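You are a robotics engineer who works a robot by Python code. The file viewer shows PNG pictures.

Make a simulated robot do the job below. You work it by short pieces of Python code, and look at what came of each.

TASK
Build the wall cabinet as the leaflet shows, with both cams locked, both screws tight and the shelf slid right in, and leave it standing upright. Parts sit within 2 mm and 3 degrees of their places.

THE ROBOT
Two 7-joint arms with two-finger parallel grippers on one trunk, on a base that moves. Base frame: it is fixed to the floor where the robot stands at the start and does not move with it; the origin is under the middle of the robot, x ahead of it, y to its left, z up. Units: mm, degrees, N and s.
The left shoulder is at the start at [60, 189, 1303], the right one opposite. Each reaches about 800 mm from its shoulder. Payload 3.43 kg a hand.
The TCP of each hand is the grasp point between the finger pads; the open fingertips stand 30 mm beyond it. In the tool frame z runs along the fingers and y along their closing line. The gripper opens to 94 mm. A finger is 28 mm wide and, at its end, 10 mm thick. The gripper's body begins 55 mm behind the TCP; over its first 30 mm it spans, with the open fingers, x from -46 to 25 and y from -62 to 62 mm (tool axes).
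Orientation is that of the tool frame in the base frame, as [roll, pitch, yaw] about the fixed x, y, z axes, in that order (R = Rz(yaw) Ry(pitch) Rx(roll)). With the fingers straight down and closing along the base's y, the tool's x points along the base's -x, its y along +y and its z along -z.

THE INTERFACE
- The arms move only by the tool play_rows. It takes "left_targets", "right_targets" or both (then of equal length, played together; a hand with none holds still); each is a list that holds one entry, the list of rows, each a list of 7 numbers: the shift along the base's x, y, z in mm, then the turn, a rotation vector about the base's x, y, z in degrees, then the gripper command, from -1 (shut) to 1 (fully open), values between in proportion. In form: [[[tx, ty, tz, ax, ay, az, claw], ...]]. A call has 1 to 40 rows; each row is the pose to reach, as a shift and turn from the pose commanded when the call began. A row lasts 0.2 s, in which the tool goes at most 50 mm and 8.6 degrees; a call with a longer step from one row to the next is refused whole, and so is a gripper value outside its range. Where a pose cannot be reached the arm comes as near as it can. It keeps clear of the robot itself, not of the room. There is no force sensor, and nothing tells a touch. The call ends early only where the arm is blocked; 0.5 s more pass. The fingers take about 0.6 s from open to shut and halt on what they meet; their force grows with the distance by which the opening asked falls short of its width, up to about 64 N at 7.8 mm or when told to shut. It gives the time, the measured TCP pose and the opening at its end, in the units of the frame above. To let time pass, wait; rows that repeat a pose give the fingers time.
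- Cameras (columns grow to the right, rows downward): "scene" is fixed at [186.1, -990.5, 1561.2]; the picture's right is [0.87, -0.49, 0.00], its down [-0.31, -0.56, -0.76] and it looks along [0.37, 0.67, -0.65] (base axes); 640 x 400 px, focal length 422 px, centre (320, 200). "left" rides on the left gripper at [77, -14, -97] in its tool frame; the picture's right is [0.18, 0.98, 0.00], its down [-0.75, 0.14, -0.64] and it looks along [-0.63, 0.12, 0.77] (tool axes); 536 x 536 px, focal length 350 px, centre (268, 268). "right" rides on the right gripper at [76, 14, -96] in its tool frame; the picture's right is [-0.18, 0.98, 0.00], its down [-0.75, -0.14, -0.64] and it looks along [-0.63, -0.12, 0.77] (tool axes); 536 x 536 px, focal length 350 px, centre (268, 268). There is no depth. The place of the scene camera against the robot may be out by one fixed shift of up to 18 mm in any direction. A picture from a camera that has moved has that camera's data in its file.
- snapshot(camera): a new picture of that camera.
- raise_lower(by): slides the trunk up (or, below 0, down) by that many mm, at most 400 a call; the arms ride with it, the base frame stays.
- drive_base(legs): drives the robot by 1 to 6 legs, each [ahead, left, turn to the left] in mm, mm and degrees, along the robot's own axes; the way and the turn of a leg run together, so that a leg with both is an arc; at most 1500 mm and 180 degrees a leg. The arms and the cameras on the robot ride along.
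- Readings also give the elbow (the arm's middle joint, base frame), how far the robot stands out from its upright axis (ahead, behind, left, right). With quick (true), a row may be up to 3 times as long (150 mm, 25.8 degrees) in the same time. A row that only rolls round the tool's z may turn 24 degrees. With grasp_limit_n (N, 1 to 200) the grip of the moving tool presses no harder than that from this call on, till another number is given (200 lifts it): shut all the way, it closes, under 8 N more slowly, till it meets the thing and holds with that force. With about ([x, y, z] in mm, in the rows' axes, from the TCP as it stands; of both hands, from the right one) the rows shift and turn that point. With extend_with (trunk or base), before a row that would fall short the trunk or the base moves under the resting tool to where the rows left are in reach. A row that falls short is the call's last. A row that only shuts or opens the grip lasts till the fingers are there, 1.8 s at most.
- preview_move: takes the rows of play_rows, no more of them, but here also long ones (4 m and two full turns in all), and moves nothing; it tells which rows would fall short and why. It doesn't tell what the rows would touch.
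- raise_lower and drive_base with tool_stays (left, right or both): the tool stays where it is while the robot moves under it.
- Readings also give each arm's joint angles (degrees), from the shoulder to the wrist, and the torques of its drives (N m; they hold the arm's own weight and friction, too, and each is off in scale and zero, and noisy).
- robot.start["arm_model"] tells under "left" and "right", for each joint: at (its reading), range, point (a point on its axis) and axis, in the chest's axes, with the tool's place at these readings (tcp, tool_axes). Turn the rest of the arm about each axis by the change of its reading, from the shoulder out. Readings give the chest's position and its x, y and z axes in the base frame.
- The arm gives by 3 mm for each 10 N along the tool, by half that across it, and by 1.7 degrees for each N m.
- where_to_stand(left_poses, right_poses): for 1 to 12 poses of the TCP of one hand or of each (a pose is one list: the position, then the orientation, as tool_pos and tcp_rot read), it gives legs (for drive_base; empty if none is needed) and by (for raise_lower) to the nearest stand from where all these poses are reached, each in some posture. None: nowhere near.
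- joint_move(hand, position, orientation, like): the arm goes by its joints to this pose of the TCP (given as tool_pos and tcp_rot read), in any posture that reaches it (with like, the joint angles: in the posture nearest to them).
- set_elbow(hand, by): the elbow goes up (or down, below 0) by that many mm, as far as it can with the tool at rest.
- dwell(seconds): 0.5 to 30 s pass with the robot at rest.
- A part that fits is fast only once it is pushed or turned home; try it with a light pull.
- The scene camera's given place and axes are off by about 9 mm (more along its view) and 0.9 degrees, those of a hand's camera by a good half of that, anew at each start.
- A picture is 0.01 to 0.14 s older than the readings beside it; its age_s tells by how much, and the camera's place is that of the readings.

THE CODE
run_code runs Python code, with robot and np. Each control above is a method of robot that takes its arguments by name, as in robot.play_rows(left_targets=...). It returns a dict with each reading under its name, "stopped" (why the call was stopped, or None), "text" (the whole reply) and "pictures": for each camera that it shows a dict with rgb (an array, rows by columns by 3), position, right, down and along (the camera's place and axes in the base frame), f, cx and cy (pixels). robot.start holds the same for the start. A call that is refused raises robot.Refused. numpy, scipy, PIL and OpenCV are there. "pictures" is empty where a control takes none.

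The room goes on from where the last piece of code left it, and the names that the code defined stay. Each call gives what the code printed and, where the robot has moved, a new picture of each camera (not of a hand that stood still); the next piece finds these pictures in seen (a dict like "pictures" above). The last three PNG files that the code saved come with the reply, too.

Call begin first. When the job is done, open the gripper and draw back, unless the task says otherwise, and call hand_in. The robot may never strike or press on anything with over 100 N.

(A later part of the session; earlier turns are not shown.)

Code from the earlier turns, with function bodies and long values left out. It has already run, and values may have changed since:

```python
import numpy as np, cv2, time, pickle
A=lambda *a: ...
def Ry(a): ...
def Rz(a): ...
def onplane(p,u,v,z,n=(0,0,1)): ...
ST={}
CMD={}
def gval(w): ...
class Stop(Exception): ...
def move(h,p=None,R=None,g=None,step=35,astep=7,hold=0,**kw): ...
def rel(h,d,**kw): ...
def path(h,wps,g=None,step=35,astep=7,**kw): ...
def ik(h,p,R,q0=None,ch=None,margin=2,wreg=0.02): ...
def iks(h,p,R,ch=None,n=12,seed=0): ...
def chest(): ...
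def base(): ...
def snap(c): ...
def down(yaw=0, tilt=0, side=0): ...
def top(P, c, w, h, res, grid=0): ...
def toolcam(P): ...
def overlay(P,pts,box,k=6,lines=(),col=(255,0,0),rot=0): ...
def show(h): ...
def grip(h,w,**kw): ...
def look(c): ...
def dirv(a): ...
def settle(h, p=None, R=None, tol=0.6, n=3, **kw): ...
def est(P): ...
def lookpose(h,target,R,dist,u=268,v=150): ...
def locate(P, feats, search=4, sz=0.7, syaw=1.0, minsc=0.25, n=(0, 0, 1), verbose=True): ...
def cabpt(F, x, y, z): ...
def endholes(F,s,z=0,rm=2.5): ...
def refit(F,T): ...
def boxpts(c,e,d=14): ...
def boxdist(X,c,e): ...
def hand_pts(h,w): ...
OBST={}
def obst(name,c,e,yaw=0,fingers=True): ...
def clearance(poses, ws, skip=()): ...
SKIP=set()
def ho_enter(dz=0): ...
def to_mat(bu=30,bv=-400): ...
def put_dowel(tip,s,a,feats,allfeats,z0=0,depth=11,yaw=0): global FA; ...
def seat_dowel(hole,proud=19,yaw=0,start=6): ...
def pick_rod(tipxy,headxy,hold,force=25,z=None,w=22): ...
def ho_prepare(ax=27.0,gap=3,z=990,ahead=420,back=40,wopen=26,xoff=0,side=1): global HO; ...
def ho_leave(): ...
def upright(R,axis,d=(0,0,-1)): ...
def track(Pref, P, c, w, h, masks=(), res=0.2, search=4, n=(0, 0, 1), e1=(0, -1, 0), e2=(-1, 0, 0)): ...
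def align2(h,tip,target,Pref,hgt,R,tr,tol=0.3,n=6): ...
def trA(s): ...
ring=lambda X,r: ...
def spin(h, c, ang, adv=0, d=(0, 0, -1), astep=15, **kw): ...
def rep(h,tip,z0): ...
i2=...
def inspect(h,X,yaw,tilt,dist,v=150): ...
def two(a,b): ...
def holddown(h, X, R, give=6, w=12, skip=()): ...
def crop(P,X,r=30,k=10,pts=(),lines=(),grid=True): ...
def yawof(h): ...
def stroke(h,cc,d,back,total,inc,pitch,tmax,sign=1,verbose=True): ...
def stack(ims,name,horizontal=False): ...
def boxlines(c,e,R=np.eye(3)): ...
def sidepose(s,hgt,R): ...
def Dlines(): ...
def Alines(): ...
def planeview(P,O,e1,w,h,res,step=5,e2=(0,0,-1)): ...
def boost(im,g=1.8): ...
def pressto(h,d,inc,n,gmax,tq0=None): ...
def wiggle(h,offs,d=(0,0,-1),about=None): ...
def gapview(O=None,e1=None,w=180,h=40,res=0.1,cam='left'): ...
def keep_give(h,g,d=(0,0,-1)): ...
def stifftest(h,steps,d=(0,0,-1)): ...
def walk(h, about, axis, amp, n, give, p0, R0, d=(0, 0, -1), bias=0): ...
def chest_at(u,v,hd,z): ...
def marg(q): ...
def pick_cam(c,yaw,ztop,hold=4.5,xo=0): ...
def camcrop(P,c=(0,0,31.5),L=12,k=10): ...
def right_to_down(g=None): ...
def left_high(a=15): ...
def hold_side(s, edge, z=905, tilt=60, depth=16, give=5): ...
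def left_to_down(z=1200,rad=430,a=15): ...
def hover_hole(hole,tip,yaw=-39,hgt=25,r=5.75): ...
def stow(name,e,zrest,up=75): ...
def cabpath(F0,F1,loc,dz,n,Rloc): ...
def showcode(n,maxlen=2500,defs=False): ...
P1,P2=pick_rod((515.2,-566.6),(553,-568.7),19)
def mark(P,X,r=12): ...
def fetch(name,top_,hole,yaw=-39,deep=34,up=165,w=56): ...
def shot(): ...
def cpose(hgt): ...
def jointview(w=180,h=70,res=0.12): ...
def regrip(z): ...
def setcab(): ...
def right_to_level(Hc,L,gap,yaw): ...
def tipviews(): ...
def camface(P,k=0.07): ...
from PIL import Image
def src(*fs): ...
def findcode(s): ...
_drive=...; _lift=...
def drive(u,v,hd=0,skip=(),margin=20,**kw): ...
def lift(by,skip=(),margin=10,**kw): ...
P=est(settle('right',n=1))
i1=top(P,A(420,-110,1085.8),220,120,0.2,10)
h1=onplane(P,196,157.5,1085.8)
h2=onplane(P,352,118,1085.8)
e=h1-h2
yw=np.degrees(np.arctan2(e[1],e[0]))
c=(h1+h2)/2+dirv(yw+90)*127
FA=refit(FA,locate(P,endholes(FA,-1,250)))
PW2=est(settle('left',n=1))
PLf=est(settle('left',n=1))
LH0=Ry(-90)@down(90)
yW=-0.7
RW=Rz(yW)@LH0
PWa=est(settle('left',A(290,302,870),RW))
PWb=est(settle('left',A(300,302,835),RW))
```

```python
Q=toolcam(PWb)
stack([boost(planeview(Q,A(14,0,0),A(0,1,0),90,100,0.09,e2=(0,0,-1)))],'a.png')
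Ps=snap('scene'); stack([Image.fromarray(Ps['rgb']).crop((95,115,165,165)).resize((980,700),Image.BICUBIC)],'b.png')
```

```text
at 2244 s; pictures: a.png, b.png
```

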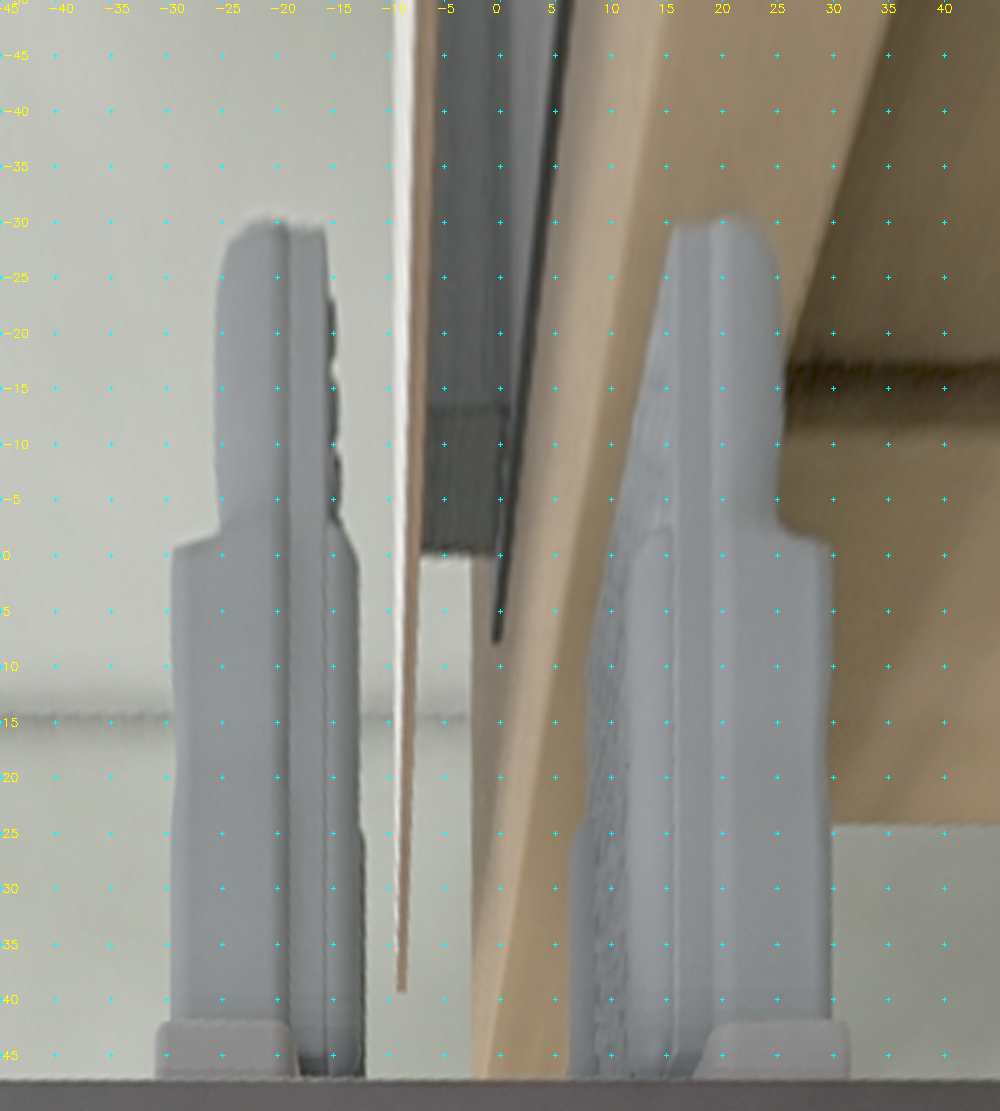

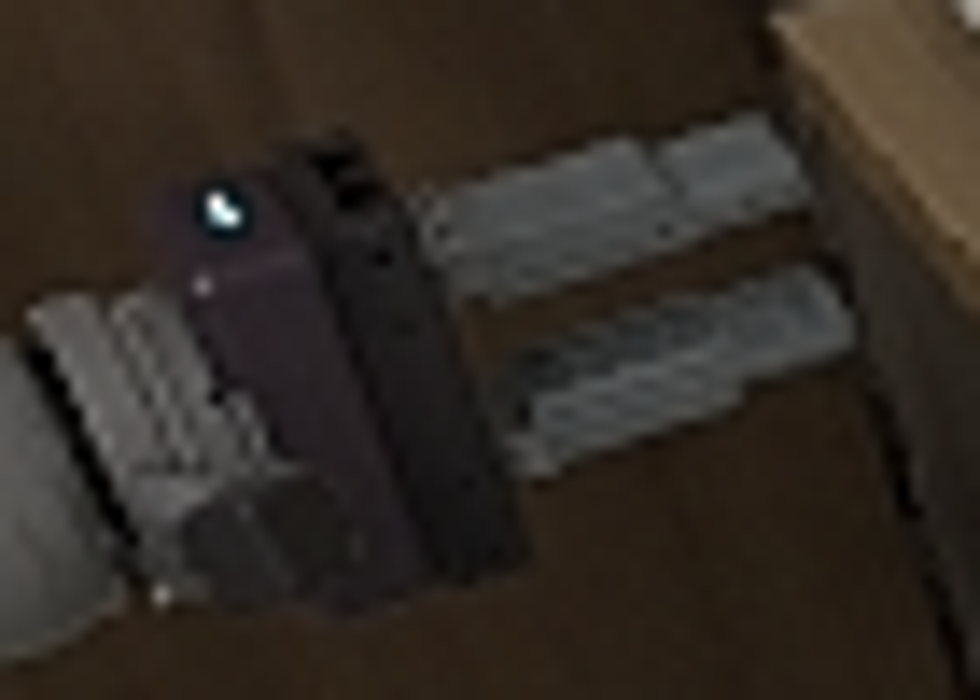

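```python
grip('left',10)
skW=['f:W']
PWc=est(settle('left',A(325,302,842.8),RW,step=10))
PWc=est(settle('left',A(357,302,842.6),RW,step=8,skip=skW)); show('left')
Q=toolcam(PWc)
stack([boost(planeview(Q,A(0,0,30),A(0,1,0),50,50,0.07,e2=(0,0,-1))),boost(planeview(PWc,A(392,302,840),A(0,-1,0),60,40,0.07))],'a.png',True)
```

```text
left t=2247.1 p [357.1 302.2 842.9] rpy [-90.2  -0.2 -90.8] w 9.7 | m-c [0.1 0.1 0.2] [-0.1  0.1 -0. ] q [  1  93  47  22  -2 -72  91]
at 2247 s; pictures: scene, left, a.png
```

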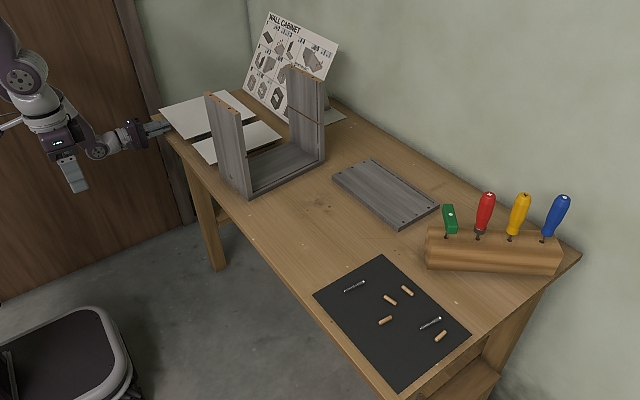

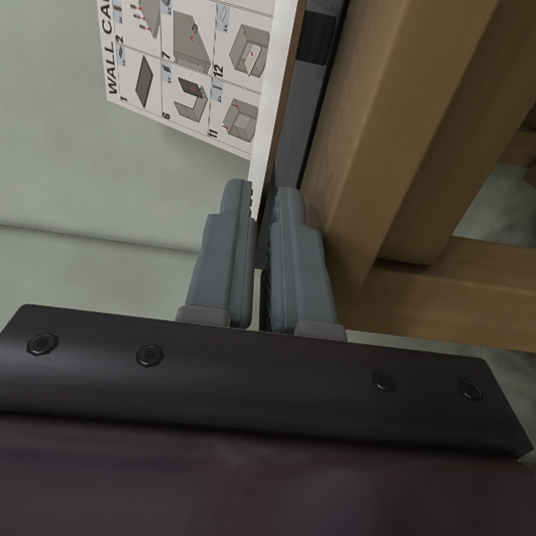

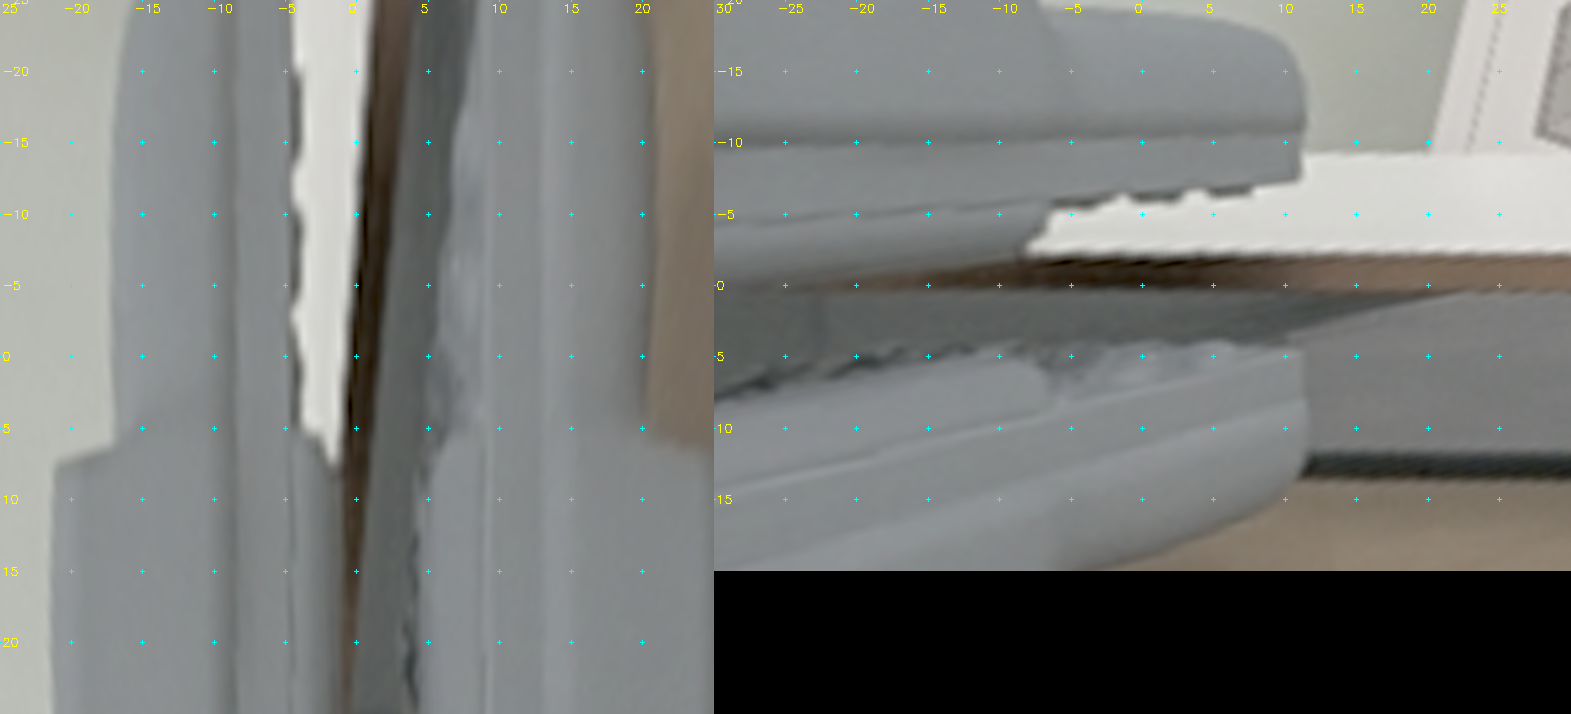

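```python
move('left',A(386,301.8,842.3),RW,step=5,quiet=True,free=False,skip=skW); PWd=est(look('left')); show('left')
print(grip('left',0,grasp_limit_n=200,skip=skW)); PWe=est(look('left')); show('left')
OBST.pop('W'); obst('rack',(517,195,830),(97,220,10))
rel('left',[0,0,30],step=6,free=False,quiet=True); rel('left',[0,0,40],step=12,quiet=True); PWf=est(look('left')); show('left')
stack([overlay(toolcam(P),[],(200,0,330,330),4) for P in (PWd,PWe,PWf)],'a.png',True)
```

```text
left t=2248.7 p [385.7 302.9 842.2] rpy [-89.8   0.2 -90.8] w 9.7 | m-c [-0.3  1.1 -0.1] [ 0.2 -0.2 -0.1] q [  1  99  38  18  -2 -66  90]
2.1
left t=2249.3 p [384.7 301.1 841.4] rpy [-90.    0.1 -90.7] w 2.1 | m-c [-1.3 -0.7 -0.9] [ 0.1 -0.   0. ] q [  1  99  38  18  -1 -66  90]
left t=2252.0 p [384.  302.4 911. ] rpy [-89.8   0.2 -90.8] w 2.1 | m-c [-0.9  0.3 -0.6] [ 0.1 -0.1 -0. ] q [  1  75  55  28  -1 -69  90]
at 2252 s; pictures: scene, left, a.png
```

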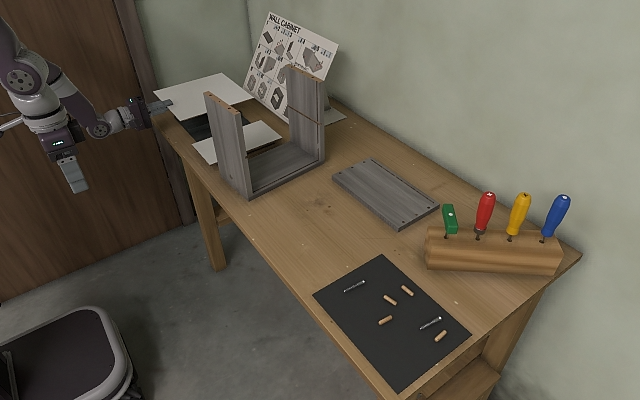

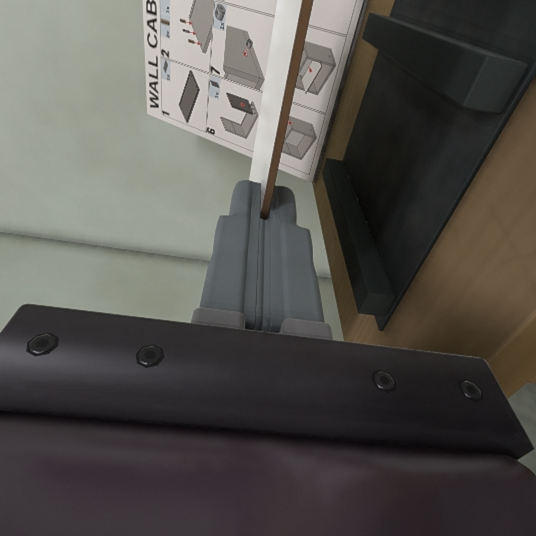

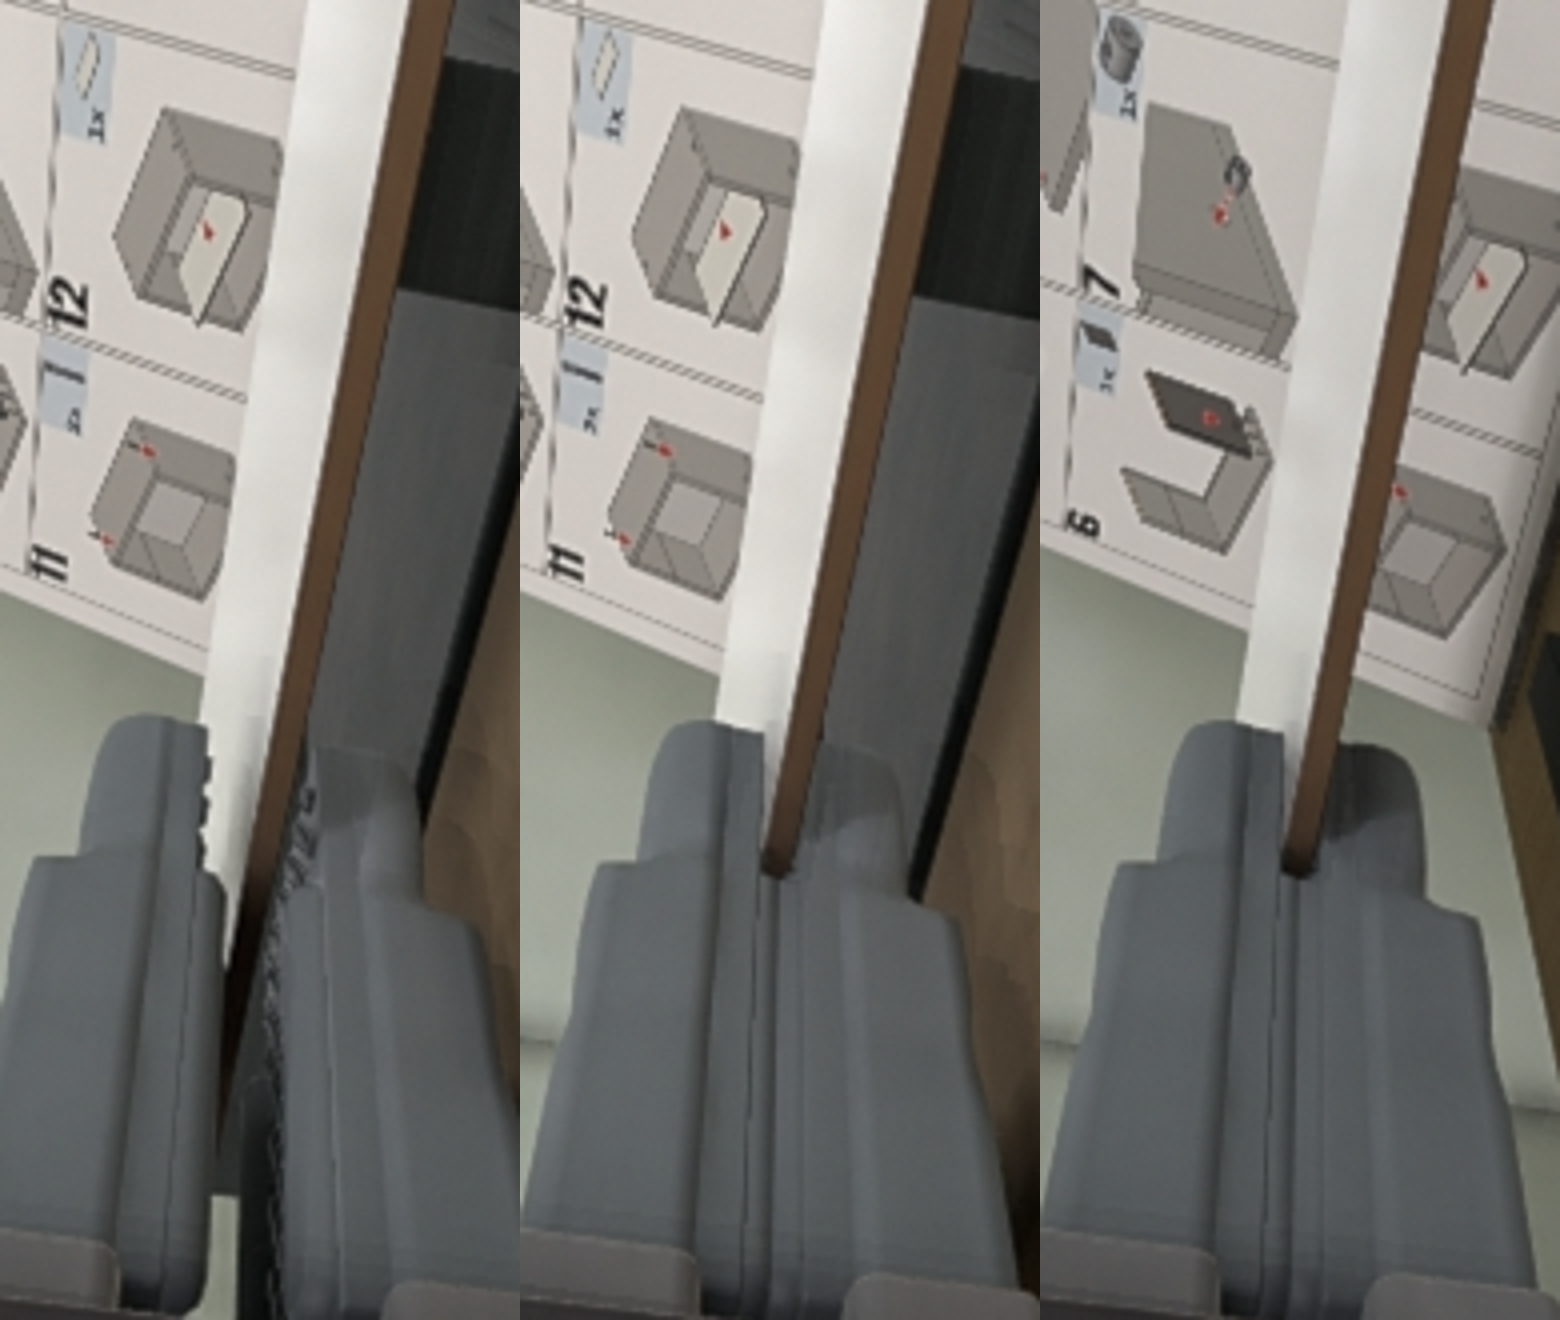

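```python
HELD={}
if '_clear' not in globals(): _clear=clearance
def clearance(poses,ws,skip=()):
    best=_clear(poses,ws,skip)
    for h,(c,e) in HELD.items():
        p,R=poses[h]; X=boxpts(A(c),A(e),12)@R.T+p
        for name,(c2,e2,R2,f) in OBST.items():
            if name in skip or ('held:'+name) in skip: continue
            d=boxdist((X-c2)@R2,0,e2).min()
            if d<best[0]: best=(d,'held(%s) - %s'%(h,name))
        o='left' if h=='right' else 'right'
        if 'held:hand' not in skip:
            Y,nm=hand_pts(o,ws[o]); d=boxdist((Y@poses[o][1].T+poses[o][0]-p)@R,A(c),A(e))
            if 'held:fingers' in skip: d=d+1e3*(nm=='finger')
            i=d.argmin()
            if d[i]<best[0]: best=(d[i],'held(%s) - %s %s'%(h,o,nm[i]))
    return best
HELD['left']=(A(0,0,137),A(124,1.5,130))
for bu,bv in ((60,-330),(100,-330),(140,-330),(180,-330),(220,-330)):
    ch=chest_at(bu,bv,0,1410); out=[]
    for z in (1375,1356,1230,1098):
        r=ik('left',A(549.6,-169.5,z),down(4.2),q0=A(0,20,20,100,0,40,0),ch=ch); out.append((np.round(r[0]),np.round(r[1:],1)))
    print(bu,bv); [print('   ',o) for o in out]
```

```text
60 -330
    (array([ -4.,  30., -12., 105.,  -0.,  53.,   8.]), array([13.6,  3.7]))
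    (array([ -4.,  33., -12., 105.,  -0.,  53.,   8.]), array([7.8, 2.1]))
    (array([-4., 31., 19., 90., -0., 40.,  8.]), array([0., 0.]))
    (array([-4., 48., 24., 83., -0., 25.,  9.]), array([0., 0.]))
100 -330
    (array([ -4.,  25., -12., 112.,  -0.,  53.,   9.]), array([7.2, 1.8]))
    (array([ -4.,  27., -11., 111.,  -0.,  53.,   9.]), array([0.7, 0.2]))
    (array([-4., 24., 22., 99., -0., 35.,  9.]), array([0., 0.]))
    (array([-4., 42., 29., 91., -0., 19.,  9.]), array([0., 0.]))
140 -330
    (array([ -5.,  19., -12., 119.,  -0.,  53.,   9.]), array([1.3, 0.3]))
    (array([ -5.,   7.,  15., 106.,  -0.,  52.,   9.]), array([0., 0.]))
    (array([ -5.,  18.,  25., 107.,  -0.,  30.,   9.]), array([0., 0.]))
    (array([-5., 36., 34., 98., -1., 12., 10.]), array([0., 0.]))
180 -330
    (array([ -5.,  -0.,  13., 114.,  -0.,  53.,  10.]), array([0., 0.]))
    (array([ -5.,   0.,  16., 114.,  -0.,  49.,  10.]), array([0., 0.]))
    (array([ -5.,  12.,  28., 115.,  -0.,  25.,  10.]), array([0., 0.]))
    (array([ -5.,  31.,  39., 104.,  -1.,   6.,  11.]), array([0., 0.]))
220 -330
    (array([ -6.,  -8.,  15., 121.,  -0.,  52.,  11.]), array([0., 0.]))
    (array([ -6.,  -7.,  17., 122.,  -0.,  48.,  11.]), array([0., 0.]))
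    (array([ -6.,   6.,  30., 123.,  -0.,  21.,  11.]), array([0., 0.]))
    (array([ -6.,  23.,  49., 106.,  -4.,   2.,  14.]), array([0., 0.]))
at 2252 s; pictures: none, as the robot has not moved
```

```python
lift(1405-chest()[0][2]); show('left'); show('right')
b=base(); hd=b[2]; SL=A(b[0],b[1],0)+Rz(hd)@A(60,189,0)
move('left',SL+dirv(hd)*500+A(0,0,1130),Rz(hd)@LH0,quiet=True,step=20); show('left')
move('left',SL+dirv(hd)*400+A(0,0,1200),down(hd+90),astep=5,step=20,quiet=True); show('left')
Ps1=snap('scene')
move('left',None,down(45),astep=6,quiet=True); Ps2=snap('scene')
move('left',None,down(4),astep=6,quiet=True); Ps3=snap('scene'); show('left')
stack([Image.fromarray(P['rgb']).crop((0,0,260,260)).resize((620,620),Image.BICUBIC) for P in (Ps1,Ps2,Ps3)],'a.png',True)
```

```text
chest [-260.81  112.4  1405.8 ] None
left t=2254.5 p [ 386.5  301.1 1074.9] rpy [-90.    0.2 -90.9] w 2.1 | m-c [0. 0. 0.] [0. 0. 0.] q [  1  75  56  28  -1 -69  90]
right t=2254.5 p [  66.4 -157.8 1228.2] rpy [-179.9    0.   179.6] w 55.8 | m-c [0. 0. 0.] [0. 0. 0.] q [ 16  22   5 135   0  18 -16]
left t=2256.7 p [ 292.5  300.1 1133.3] rpy [-90.2  -0.1 -90.2] w 2.1 | m-c [-0.8 -0.   0.9] [-0.   0.1 -0. ] q [  0  45  80  48   0 -83  90]
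left t=2260.9 p [ 194.1  302.5 1200.3] rpy [-179.4    0.1  -90.2] w 2.1 | m-c [-0.4  0.6  0.1] [ 0.  -0.2 -0. ] q [ 0 16 46 80  0 37 90]
left t=2265.4 p [ 195.6  300.1 1198. ] rpy [ 179.8    0.  -176.1] w 2.1 | m-c [-0.1 -0.5 -0.3] [ 0.1  0.  -0. ] q [ 0 18 45 80  0 37  4]
at 2265 s; pictures: scene, right, left, a.png
```

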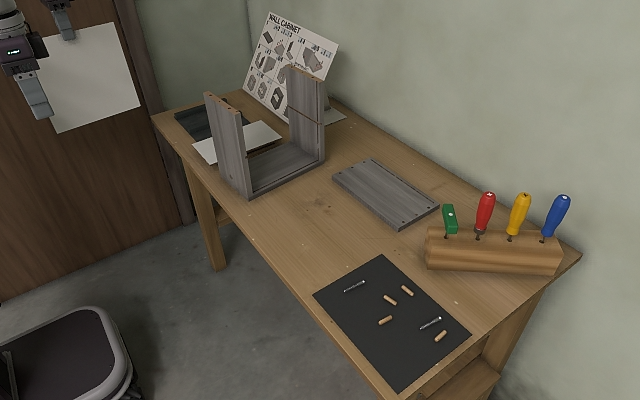

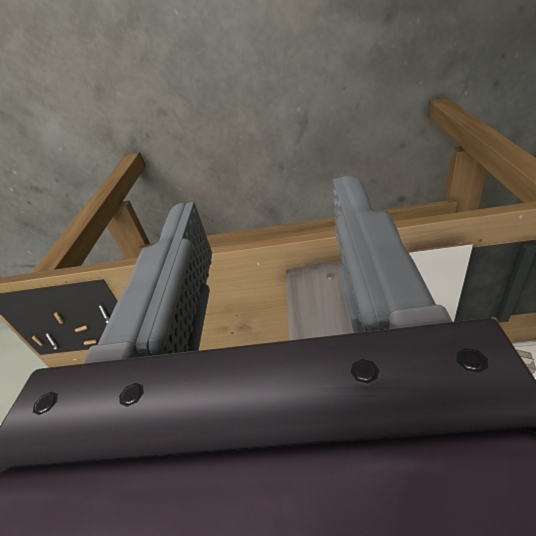

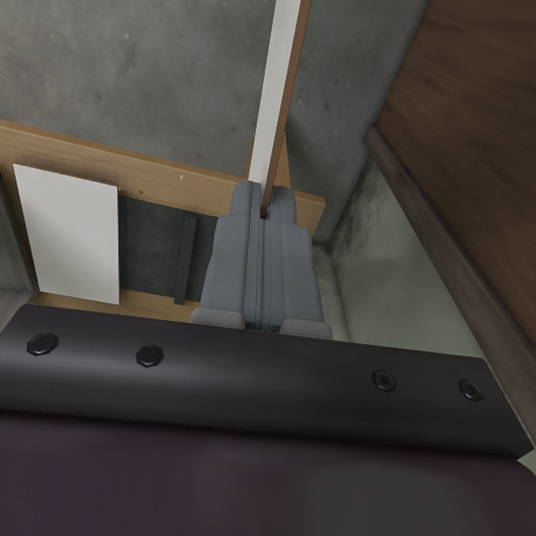

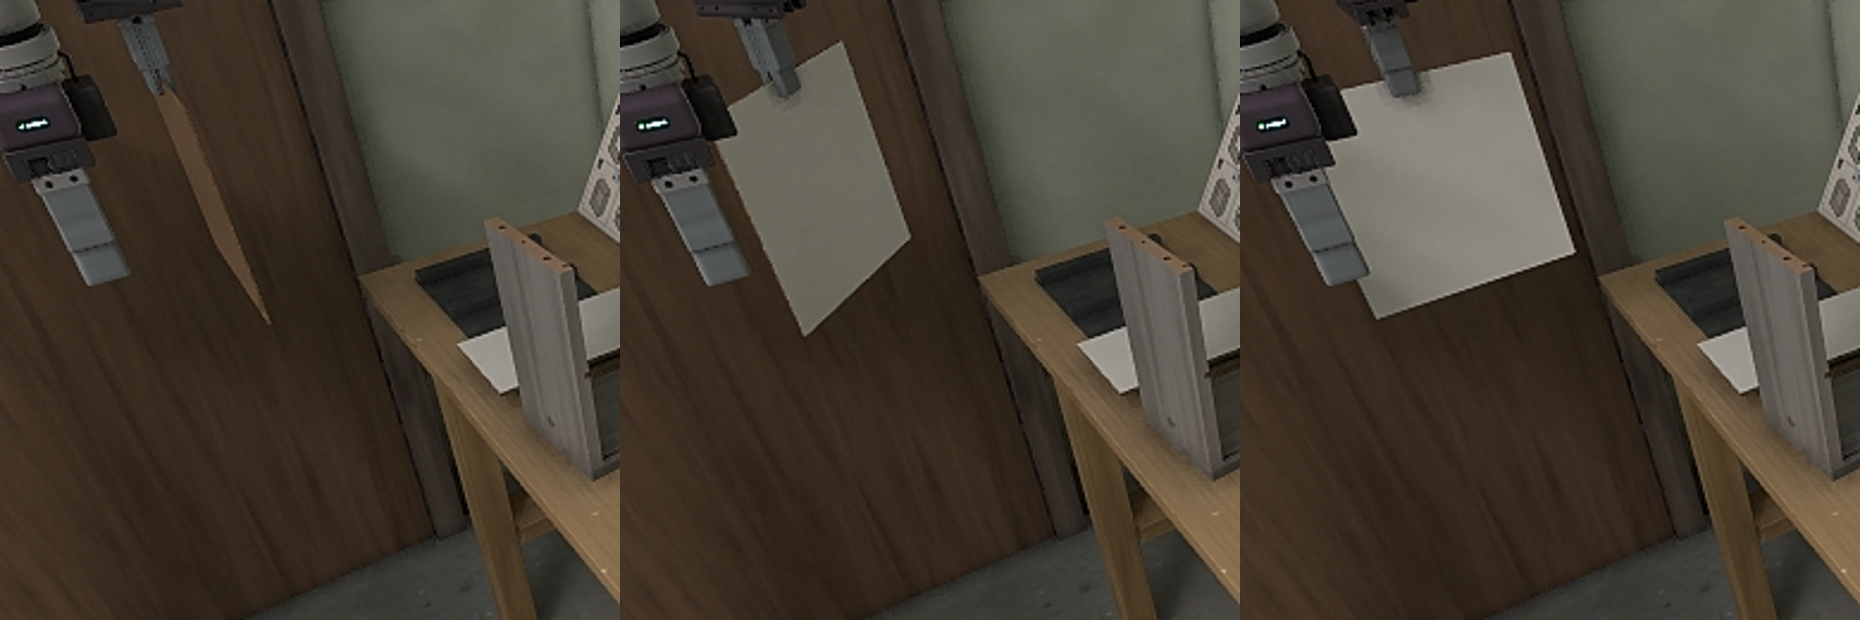

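```python
im=Image.fromarray(PLf['rgb']).rotate(180); a=np.asarray(im).astype(float)
def col(x,y,r=2): 
    x=int(x/3);y=int(y/3); c=a[y-r:y+r+1,x-r:x+r+1].mean((0,1)); return c
paper=col(950,1140); print('paper',paper)
for n,(x,y,r) in dict(back8=(1018,980,3),icon8=(1092,918,1),side8=(968,1010,2),shelf12=(745,1200,2),shelfF=(1020,1225,3),backF=(1045,1270,1),topF=(1040,1165,3),sideF=(1095,1260,3),back11=(570,1172,2)).items():
    c=col(x,y,r); k=c/paper; print(n,c.round(0),'rel',k.round(3),'hue',(k/k[1]).round(3))
stack([im.crop((300,285,385,370)).resize((850,850),Image.LANCZOS),im.crop((300,368,385,453)).resize((850,850),Image.LANCZOS)],'a.png',True)
for nm,P,(x,y) in (('brown',Ps1,(88,90)),('white',Ps3,(80,80))): print(nm,P['rgb'][y-1:y+2,x-1:x+2].mean((0,1)))
```

```text
paper [191.04 185.6  178.84]
back8 [123. 119. 110.] rel [0.64 0.64 0.62] hue [1.   1.   0.96]
icon8 [123. 119. 111.] rel [0.65 0.64 0.62] hue [1.01 1.   0.97]
side8 [131. 126. 118.] rel [0.68 0.68 0.66] hue [1.01 1.   0.98]
shelf12 [175. 170. 159.] rel [0.92 0.92 0.89] hue [1.   1.   0.97]
shelfF [173. 169. 157.] rel [0.91 0.91 0.88] hue [1.   1.   0.97]
backF [95. 91. 84.] rel [0.5  0.49 0.47] hue [1.02 1.   0.95]
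topF [95. 90. 83.] rel [0.5  0.48 0.47] hue [1.03 1.   0.96]
sideF [76. 72. 67.] rel [0.4  0.39 0.37] hue [1.02 1.   0.96]
back11 [142. 136. 129.] rel [0.74 0.73 0.72] hue [1.02 1.   0.98]
brown [83.   64.44 46.67]
white [134.89 131.44 122.89]
at 2265 s; pictures: a.png
```

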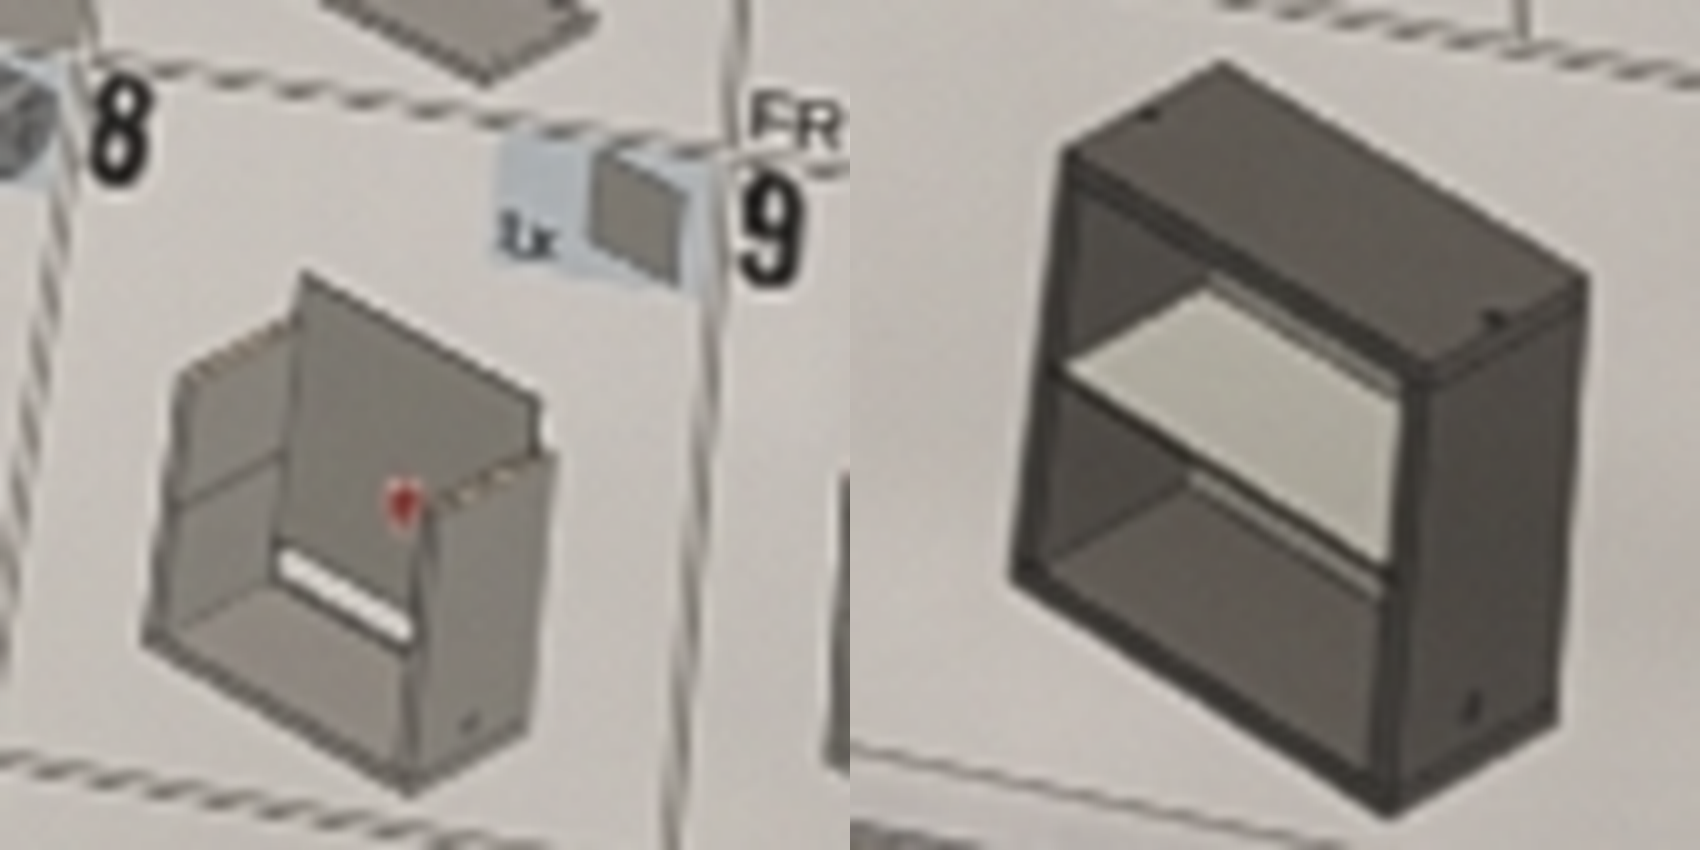

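```python
lift(1415-chest()[0][2])
def Wpose(zb,dx=0,dy=0): # zb: height of W's lower edge over A's top
    return cabpt(FA,70+dx,dy,zb+267), down(FA[2]-90)
BT=A(153,-201,-15)
def asif(p,R,BT):
    b=base(); Q=Rz(b[2]-BT[2]); return A(b[0],b[1],0)+Q@(A(p)-A(BT[0],BT[1],0)),Q@R
pt,Rt=asif(*Wpose(270),BT); print(pt,yawof(Rt))
b=base(); move('right',A(b[0]+330,b[1]-330,1200),down(0),quiet=True)
move('left',None,down(-70),astep=6,quiet=True); move('left',None,down(-140),astep=6,quiet=True)
move('left',pt,Rt,astep=5,step=20,quiet=True); show('left'); print(chest()[0])
```

```text
chest [-261.23  112.25 1414.7 ] None
Traceback (most recent call last):
  File "code245", line 7, in <module>
    pt,Rt=asif(*Wpose(270),BT); print(pt,yawof(Rt))
                                         ~~~~~^^^^
  File "code81", line 2, in yawof
    def yawof(h): x=-CMD[h][1][:,0]; return np.degrees(np.arctan2(x[1],x[0]))
                     ~~~^^^
TypeError: unhashable type: 'numpy.ndarray'
at 2266 s; pictures: scene, right, left
```

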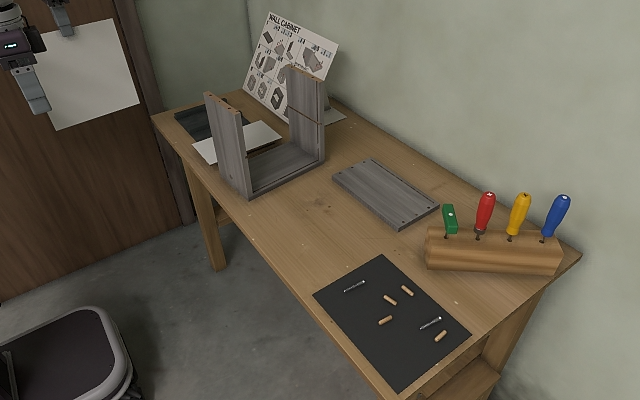

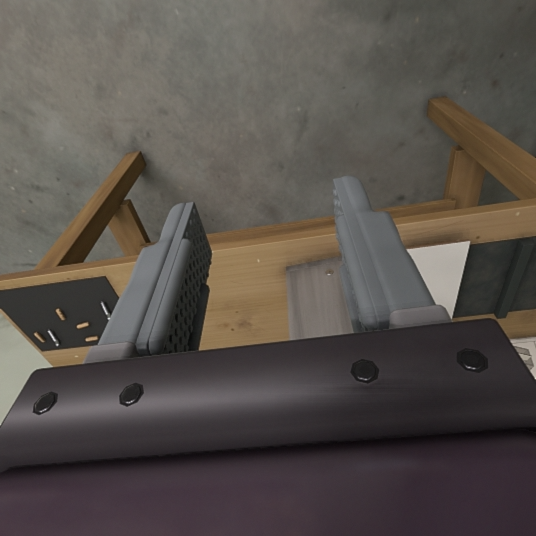

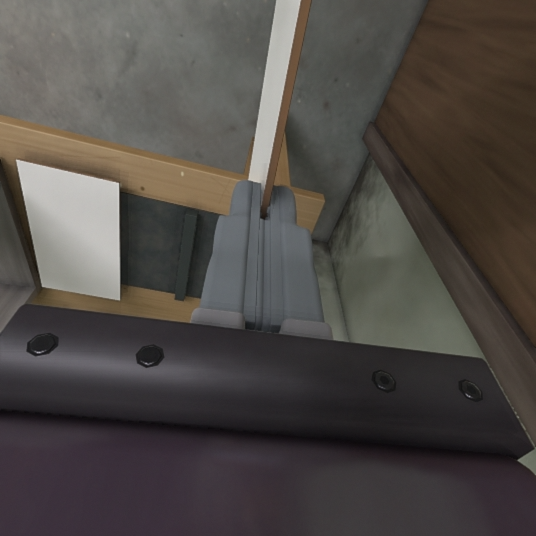

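```python
print(pt)
b=base(); move('right',A(b[0]+330,b[1]-330,1200),down(0),quiet=True)
move('left',None,down(-70),astep=6,quiet=True); move('left',None,down(-140),astep=6,quiet=True)
move('left',pt,Rt,astep=5,step=20,quiet=True); show('left'); print(chest()[0])
```

```text
[ 110.21  245.04 1372.8 ]
left t=2275.7 p [ 107.9  245.1 1372. ] rpy [180.    0.2  19. ] w 2.1 | m-c [-0.7  0.  -0.2] [-0.   0.1  0. ] q [ -10   -5   26  106    0   53 -151]
[-262.06  112.86 1419.7 ]
at 2276 s; pictures: scene, right, left
```

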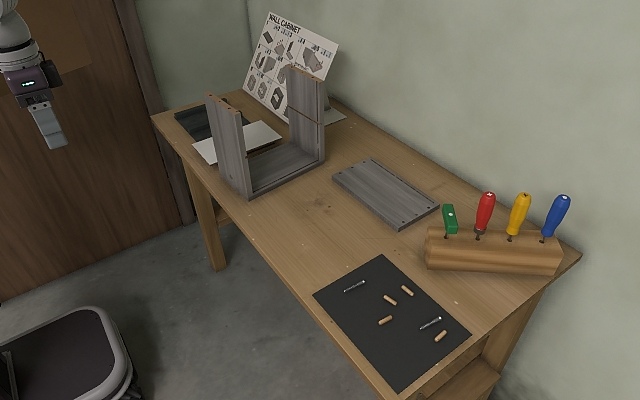

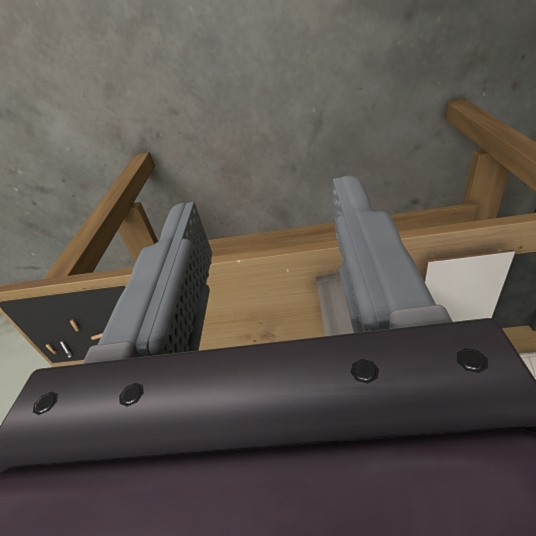

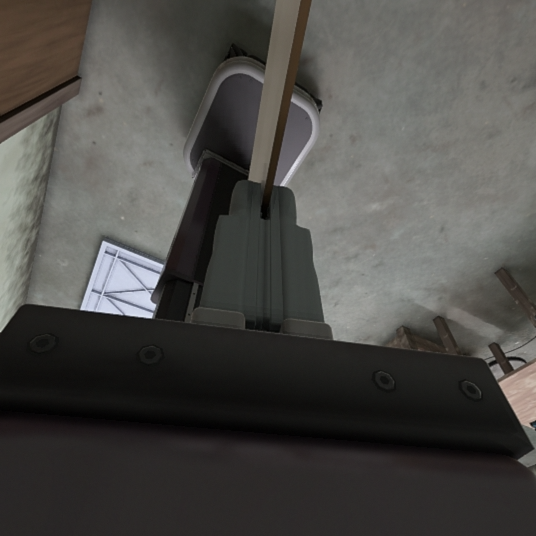

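```python
drive(-200,-255,-15); drive(150,-255,-15,margin=15); show('left'); show('right')
def Wcorners(p,R,z0=7,L=260,w=124,x0=0): return [p+R@A(x0+x,0,z) for x,z in ((w,z0),(w,z0+L),(-w,z0+L),(-w,z0),(w,z0))]
Rv_=down(70,45); pv=lookpose('right',A(545,-200,1100),Rv_,330,v=150); print(pv)
print(iks('right',pv,Rv_)[:3] if True else '')
```

```text
base [-201.73 -257.14  -15.4 ] None stands out [467.0, 264.0, 264.0, 377.0]
base [ 152.49 -256.31  -15.8 ] None stands out [467.0, 245.0, 264.0, 377.0]
left t=2282.7 p [ 548.1 -228.4 1374.4] rpy [179.9   0.1   3.9] w 2.1 | m-c [0. 0. 0.] [0. 0. 0.] q [ -10   -5   26  105    0   53 -151]
right t=2282.7 p [ 386.  -661.9 1201.8] rpy [179.8   0.1 165. ] w 55.8 | m-c [0. 0. 0.] [0. 0. 0.] q [ 27  30   7 128   1  14 -29]
[ 478.94 -361.55 1220.03]
[array([ -6.33,  32.52,  15.53, 130.02, -81.06, -44.76,   2.56]), array([  -6.32,  -11.93,   81.68,   86.1 , -103.56,  -45.68,   34.08]), array([  -6.33,   13.85,   45.12,  111.59,   91.26,   44.07, -166.71])]
at 2283 s; pictures: scene, right, left
```

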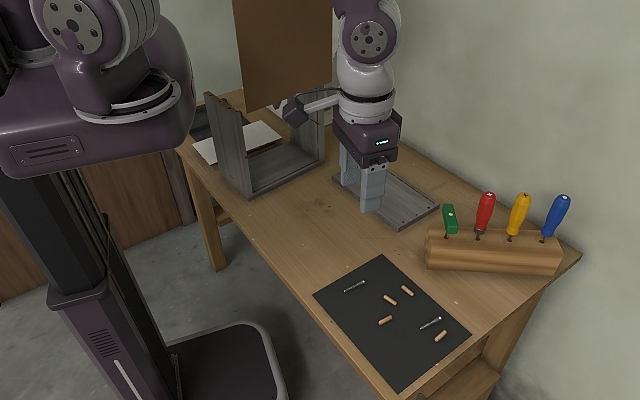

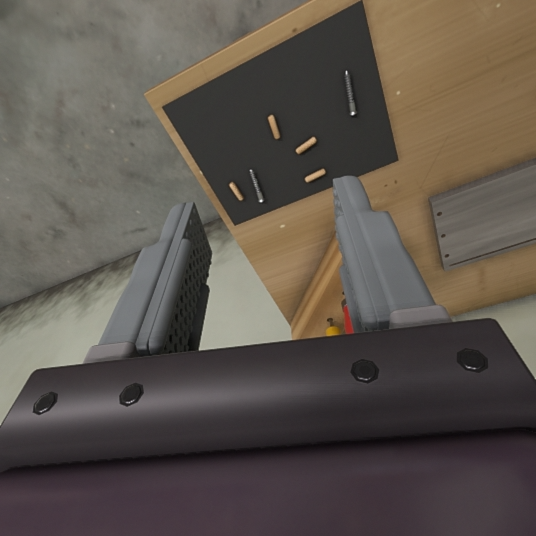

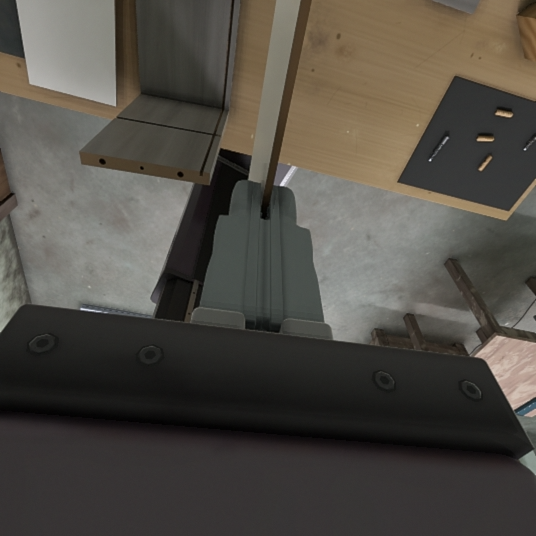

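```python
grip('right',94)
move('right',A(520,-480,1200),down(40),quiet=True)
Pv1=est(settle('right',A(560,-365,1190),down(90,22),n=1)); show('right')
def grooveline(F,s,z=250): return [cabpt(F,x,s*y,z) for x,y in ((80,119),(72.25,119),(72.25,125),(67.75,125),(67.75,119),(50,119))]
ls=[Wcorners(*CMD['left'])]+[grooveline(FA,s) for s in (1,-1)]
stack([overlay(Pv1,[],(0,0,536,340),3,ls)],'a.png')
```

```text
right t=2288.7 p [ 561.  -364.3 1192.2] rpy [-179.9   22.   -89.9] w 93.9 | m-c [0.4 0.2 0.8] [-0. -0.  0.] q [ -18   40   13  102   44   33 -127]
at 2289 s; pictures: scene, right, a.png
```

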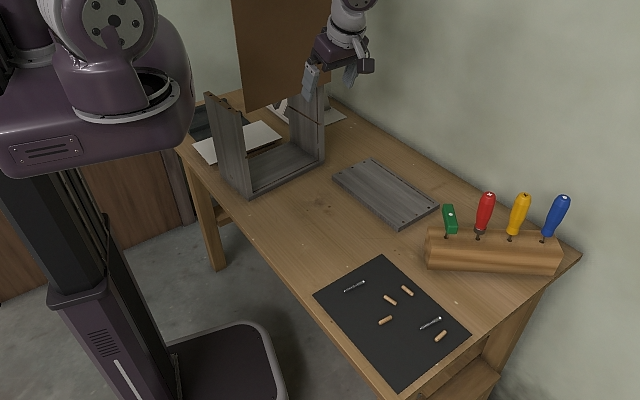

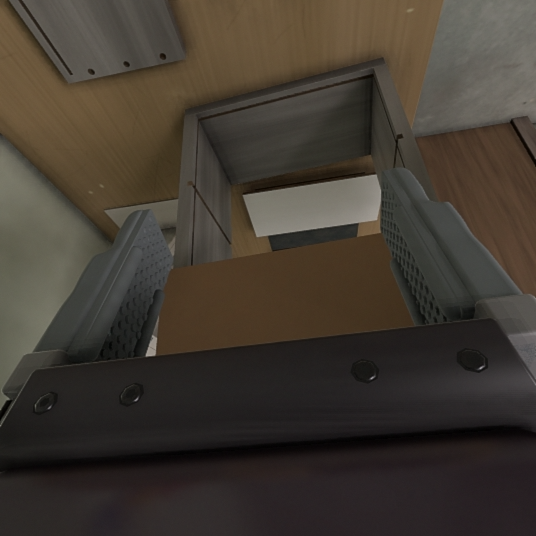

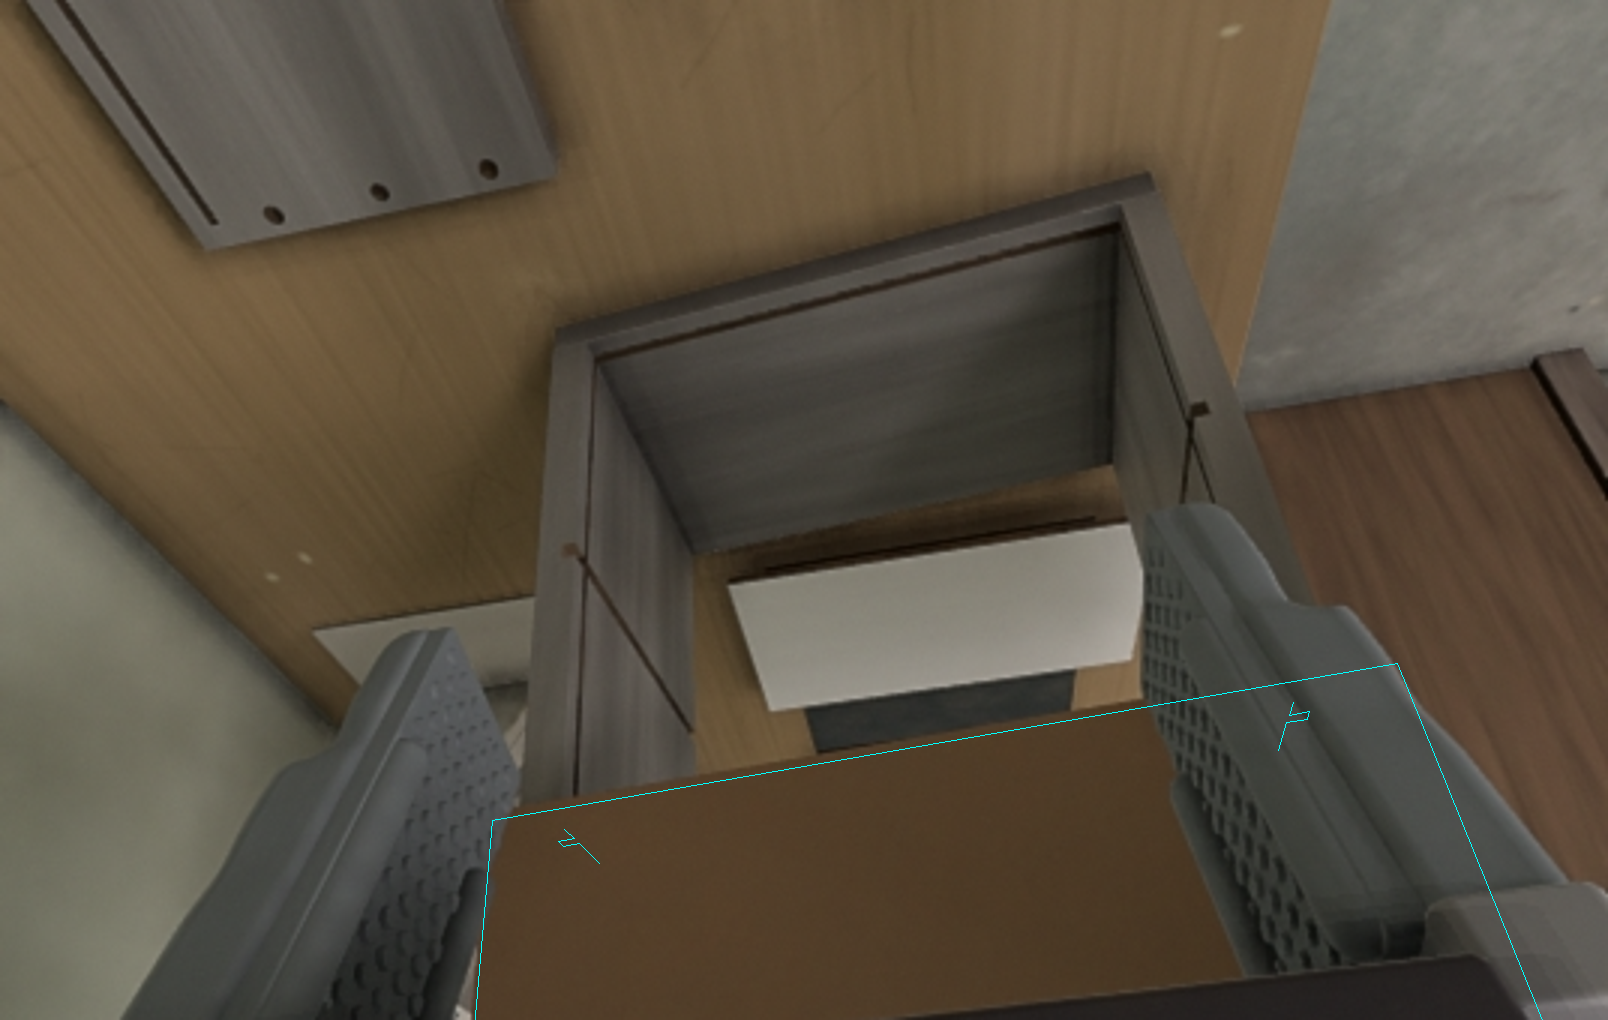

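```python
drive(153,-203,-15.8,margin=12)
skH=['held:side','held:side2']
settle('left',*Wpose(260),step=8,skip=skH); show('left')
def cview(s,yaw,tilt,dist,v=170,via=40):
    X=cabpt(FA,70,s*122,252); R=down(yaw,tilt); p=lookpose('right',X,R,dist,v=v)
    c=CMD['right'][0]; path('right',[(c+A(0,-via,0),None),(p+A(0,-via,0),R)],quiet=True)
    P=est(settle('right',p,R,n=1,step=15)); show('right'); return P
def cimg(P,s,r=45,k=9):
    X=cabpt(FA,70,s*122,252); ls=[Wcorners(*CMD['left']),grooveline(FA,s)]
    im=crop(P,X,r=r,k=k,lines=ls); return im
Pf1=cview(1,45,35,220); Pf2=cview(1,90,35,220)
stack([cimg(Pf1,1),cimg(Pf2,1)],'a.png',True)
```

```text
base [ 152.06 -206.38  -15.6 ] None stands out [491.0, 252.0, 269.0, 267.0]
left t=2292.8 p [ 549.5 -172.  1361.5] rpy [-179.6   -0.1    4.4] w 2.1 | m-c [-0.1 -1.6 -0.8] [ 0.3 -0.   0.1] q [ -10   -2   23  109    0   50 -150]
CLEARANCE row 1 -0.5 held(left) - right finger
Traceback (most recent call last):
  File "code249", line 11, in <module>
    Pf1=cview(1,45,35,220); Pf2=cview(1,90,35,220)
  File "code249", line 7, in cview
    P=est(settle('right',p,R,n=1,step=15)); show('right'); return P
          ~~~~~~^^^^^^^^^^^^^^^^^^^^^^^^^
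  File "code53", line 7, in settle
    move(h,p,R,quiet=True,free=False,**kw); P=snap(h); MEAS[h]=toolof(P,'avg'); filt(h,60 if i==0 else 5)
    ~~~~^^^^^^^^^^^^^^^^^^^^^^^^^^^^^^^^^^
Stop: clearance
at 2295 s; pictures: scene, right, left
```

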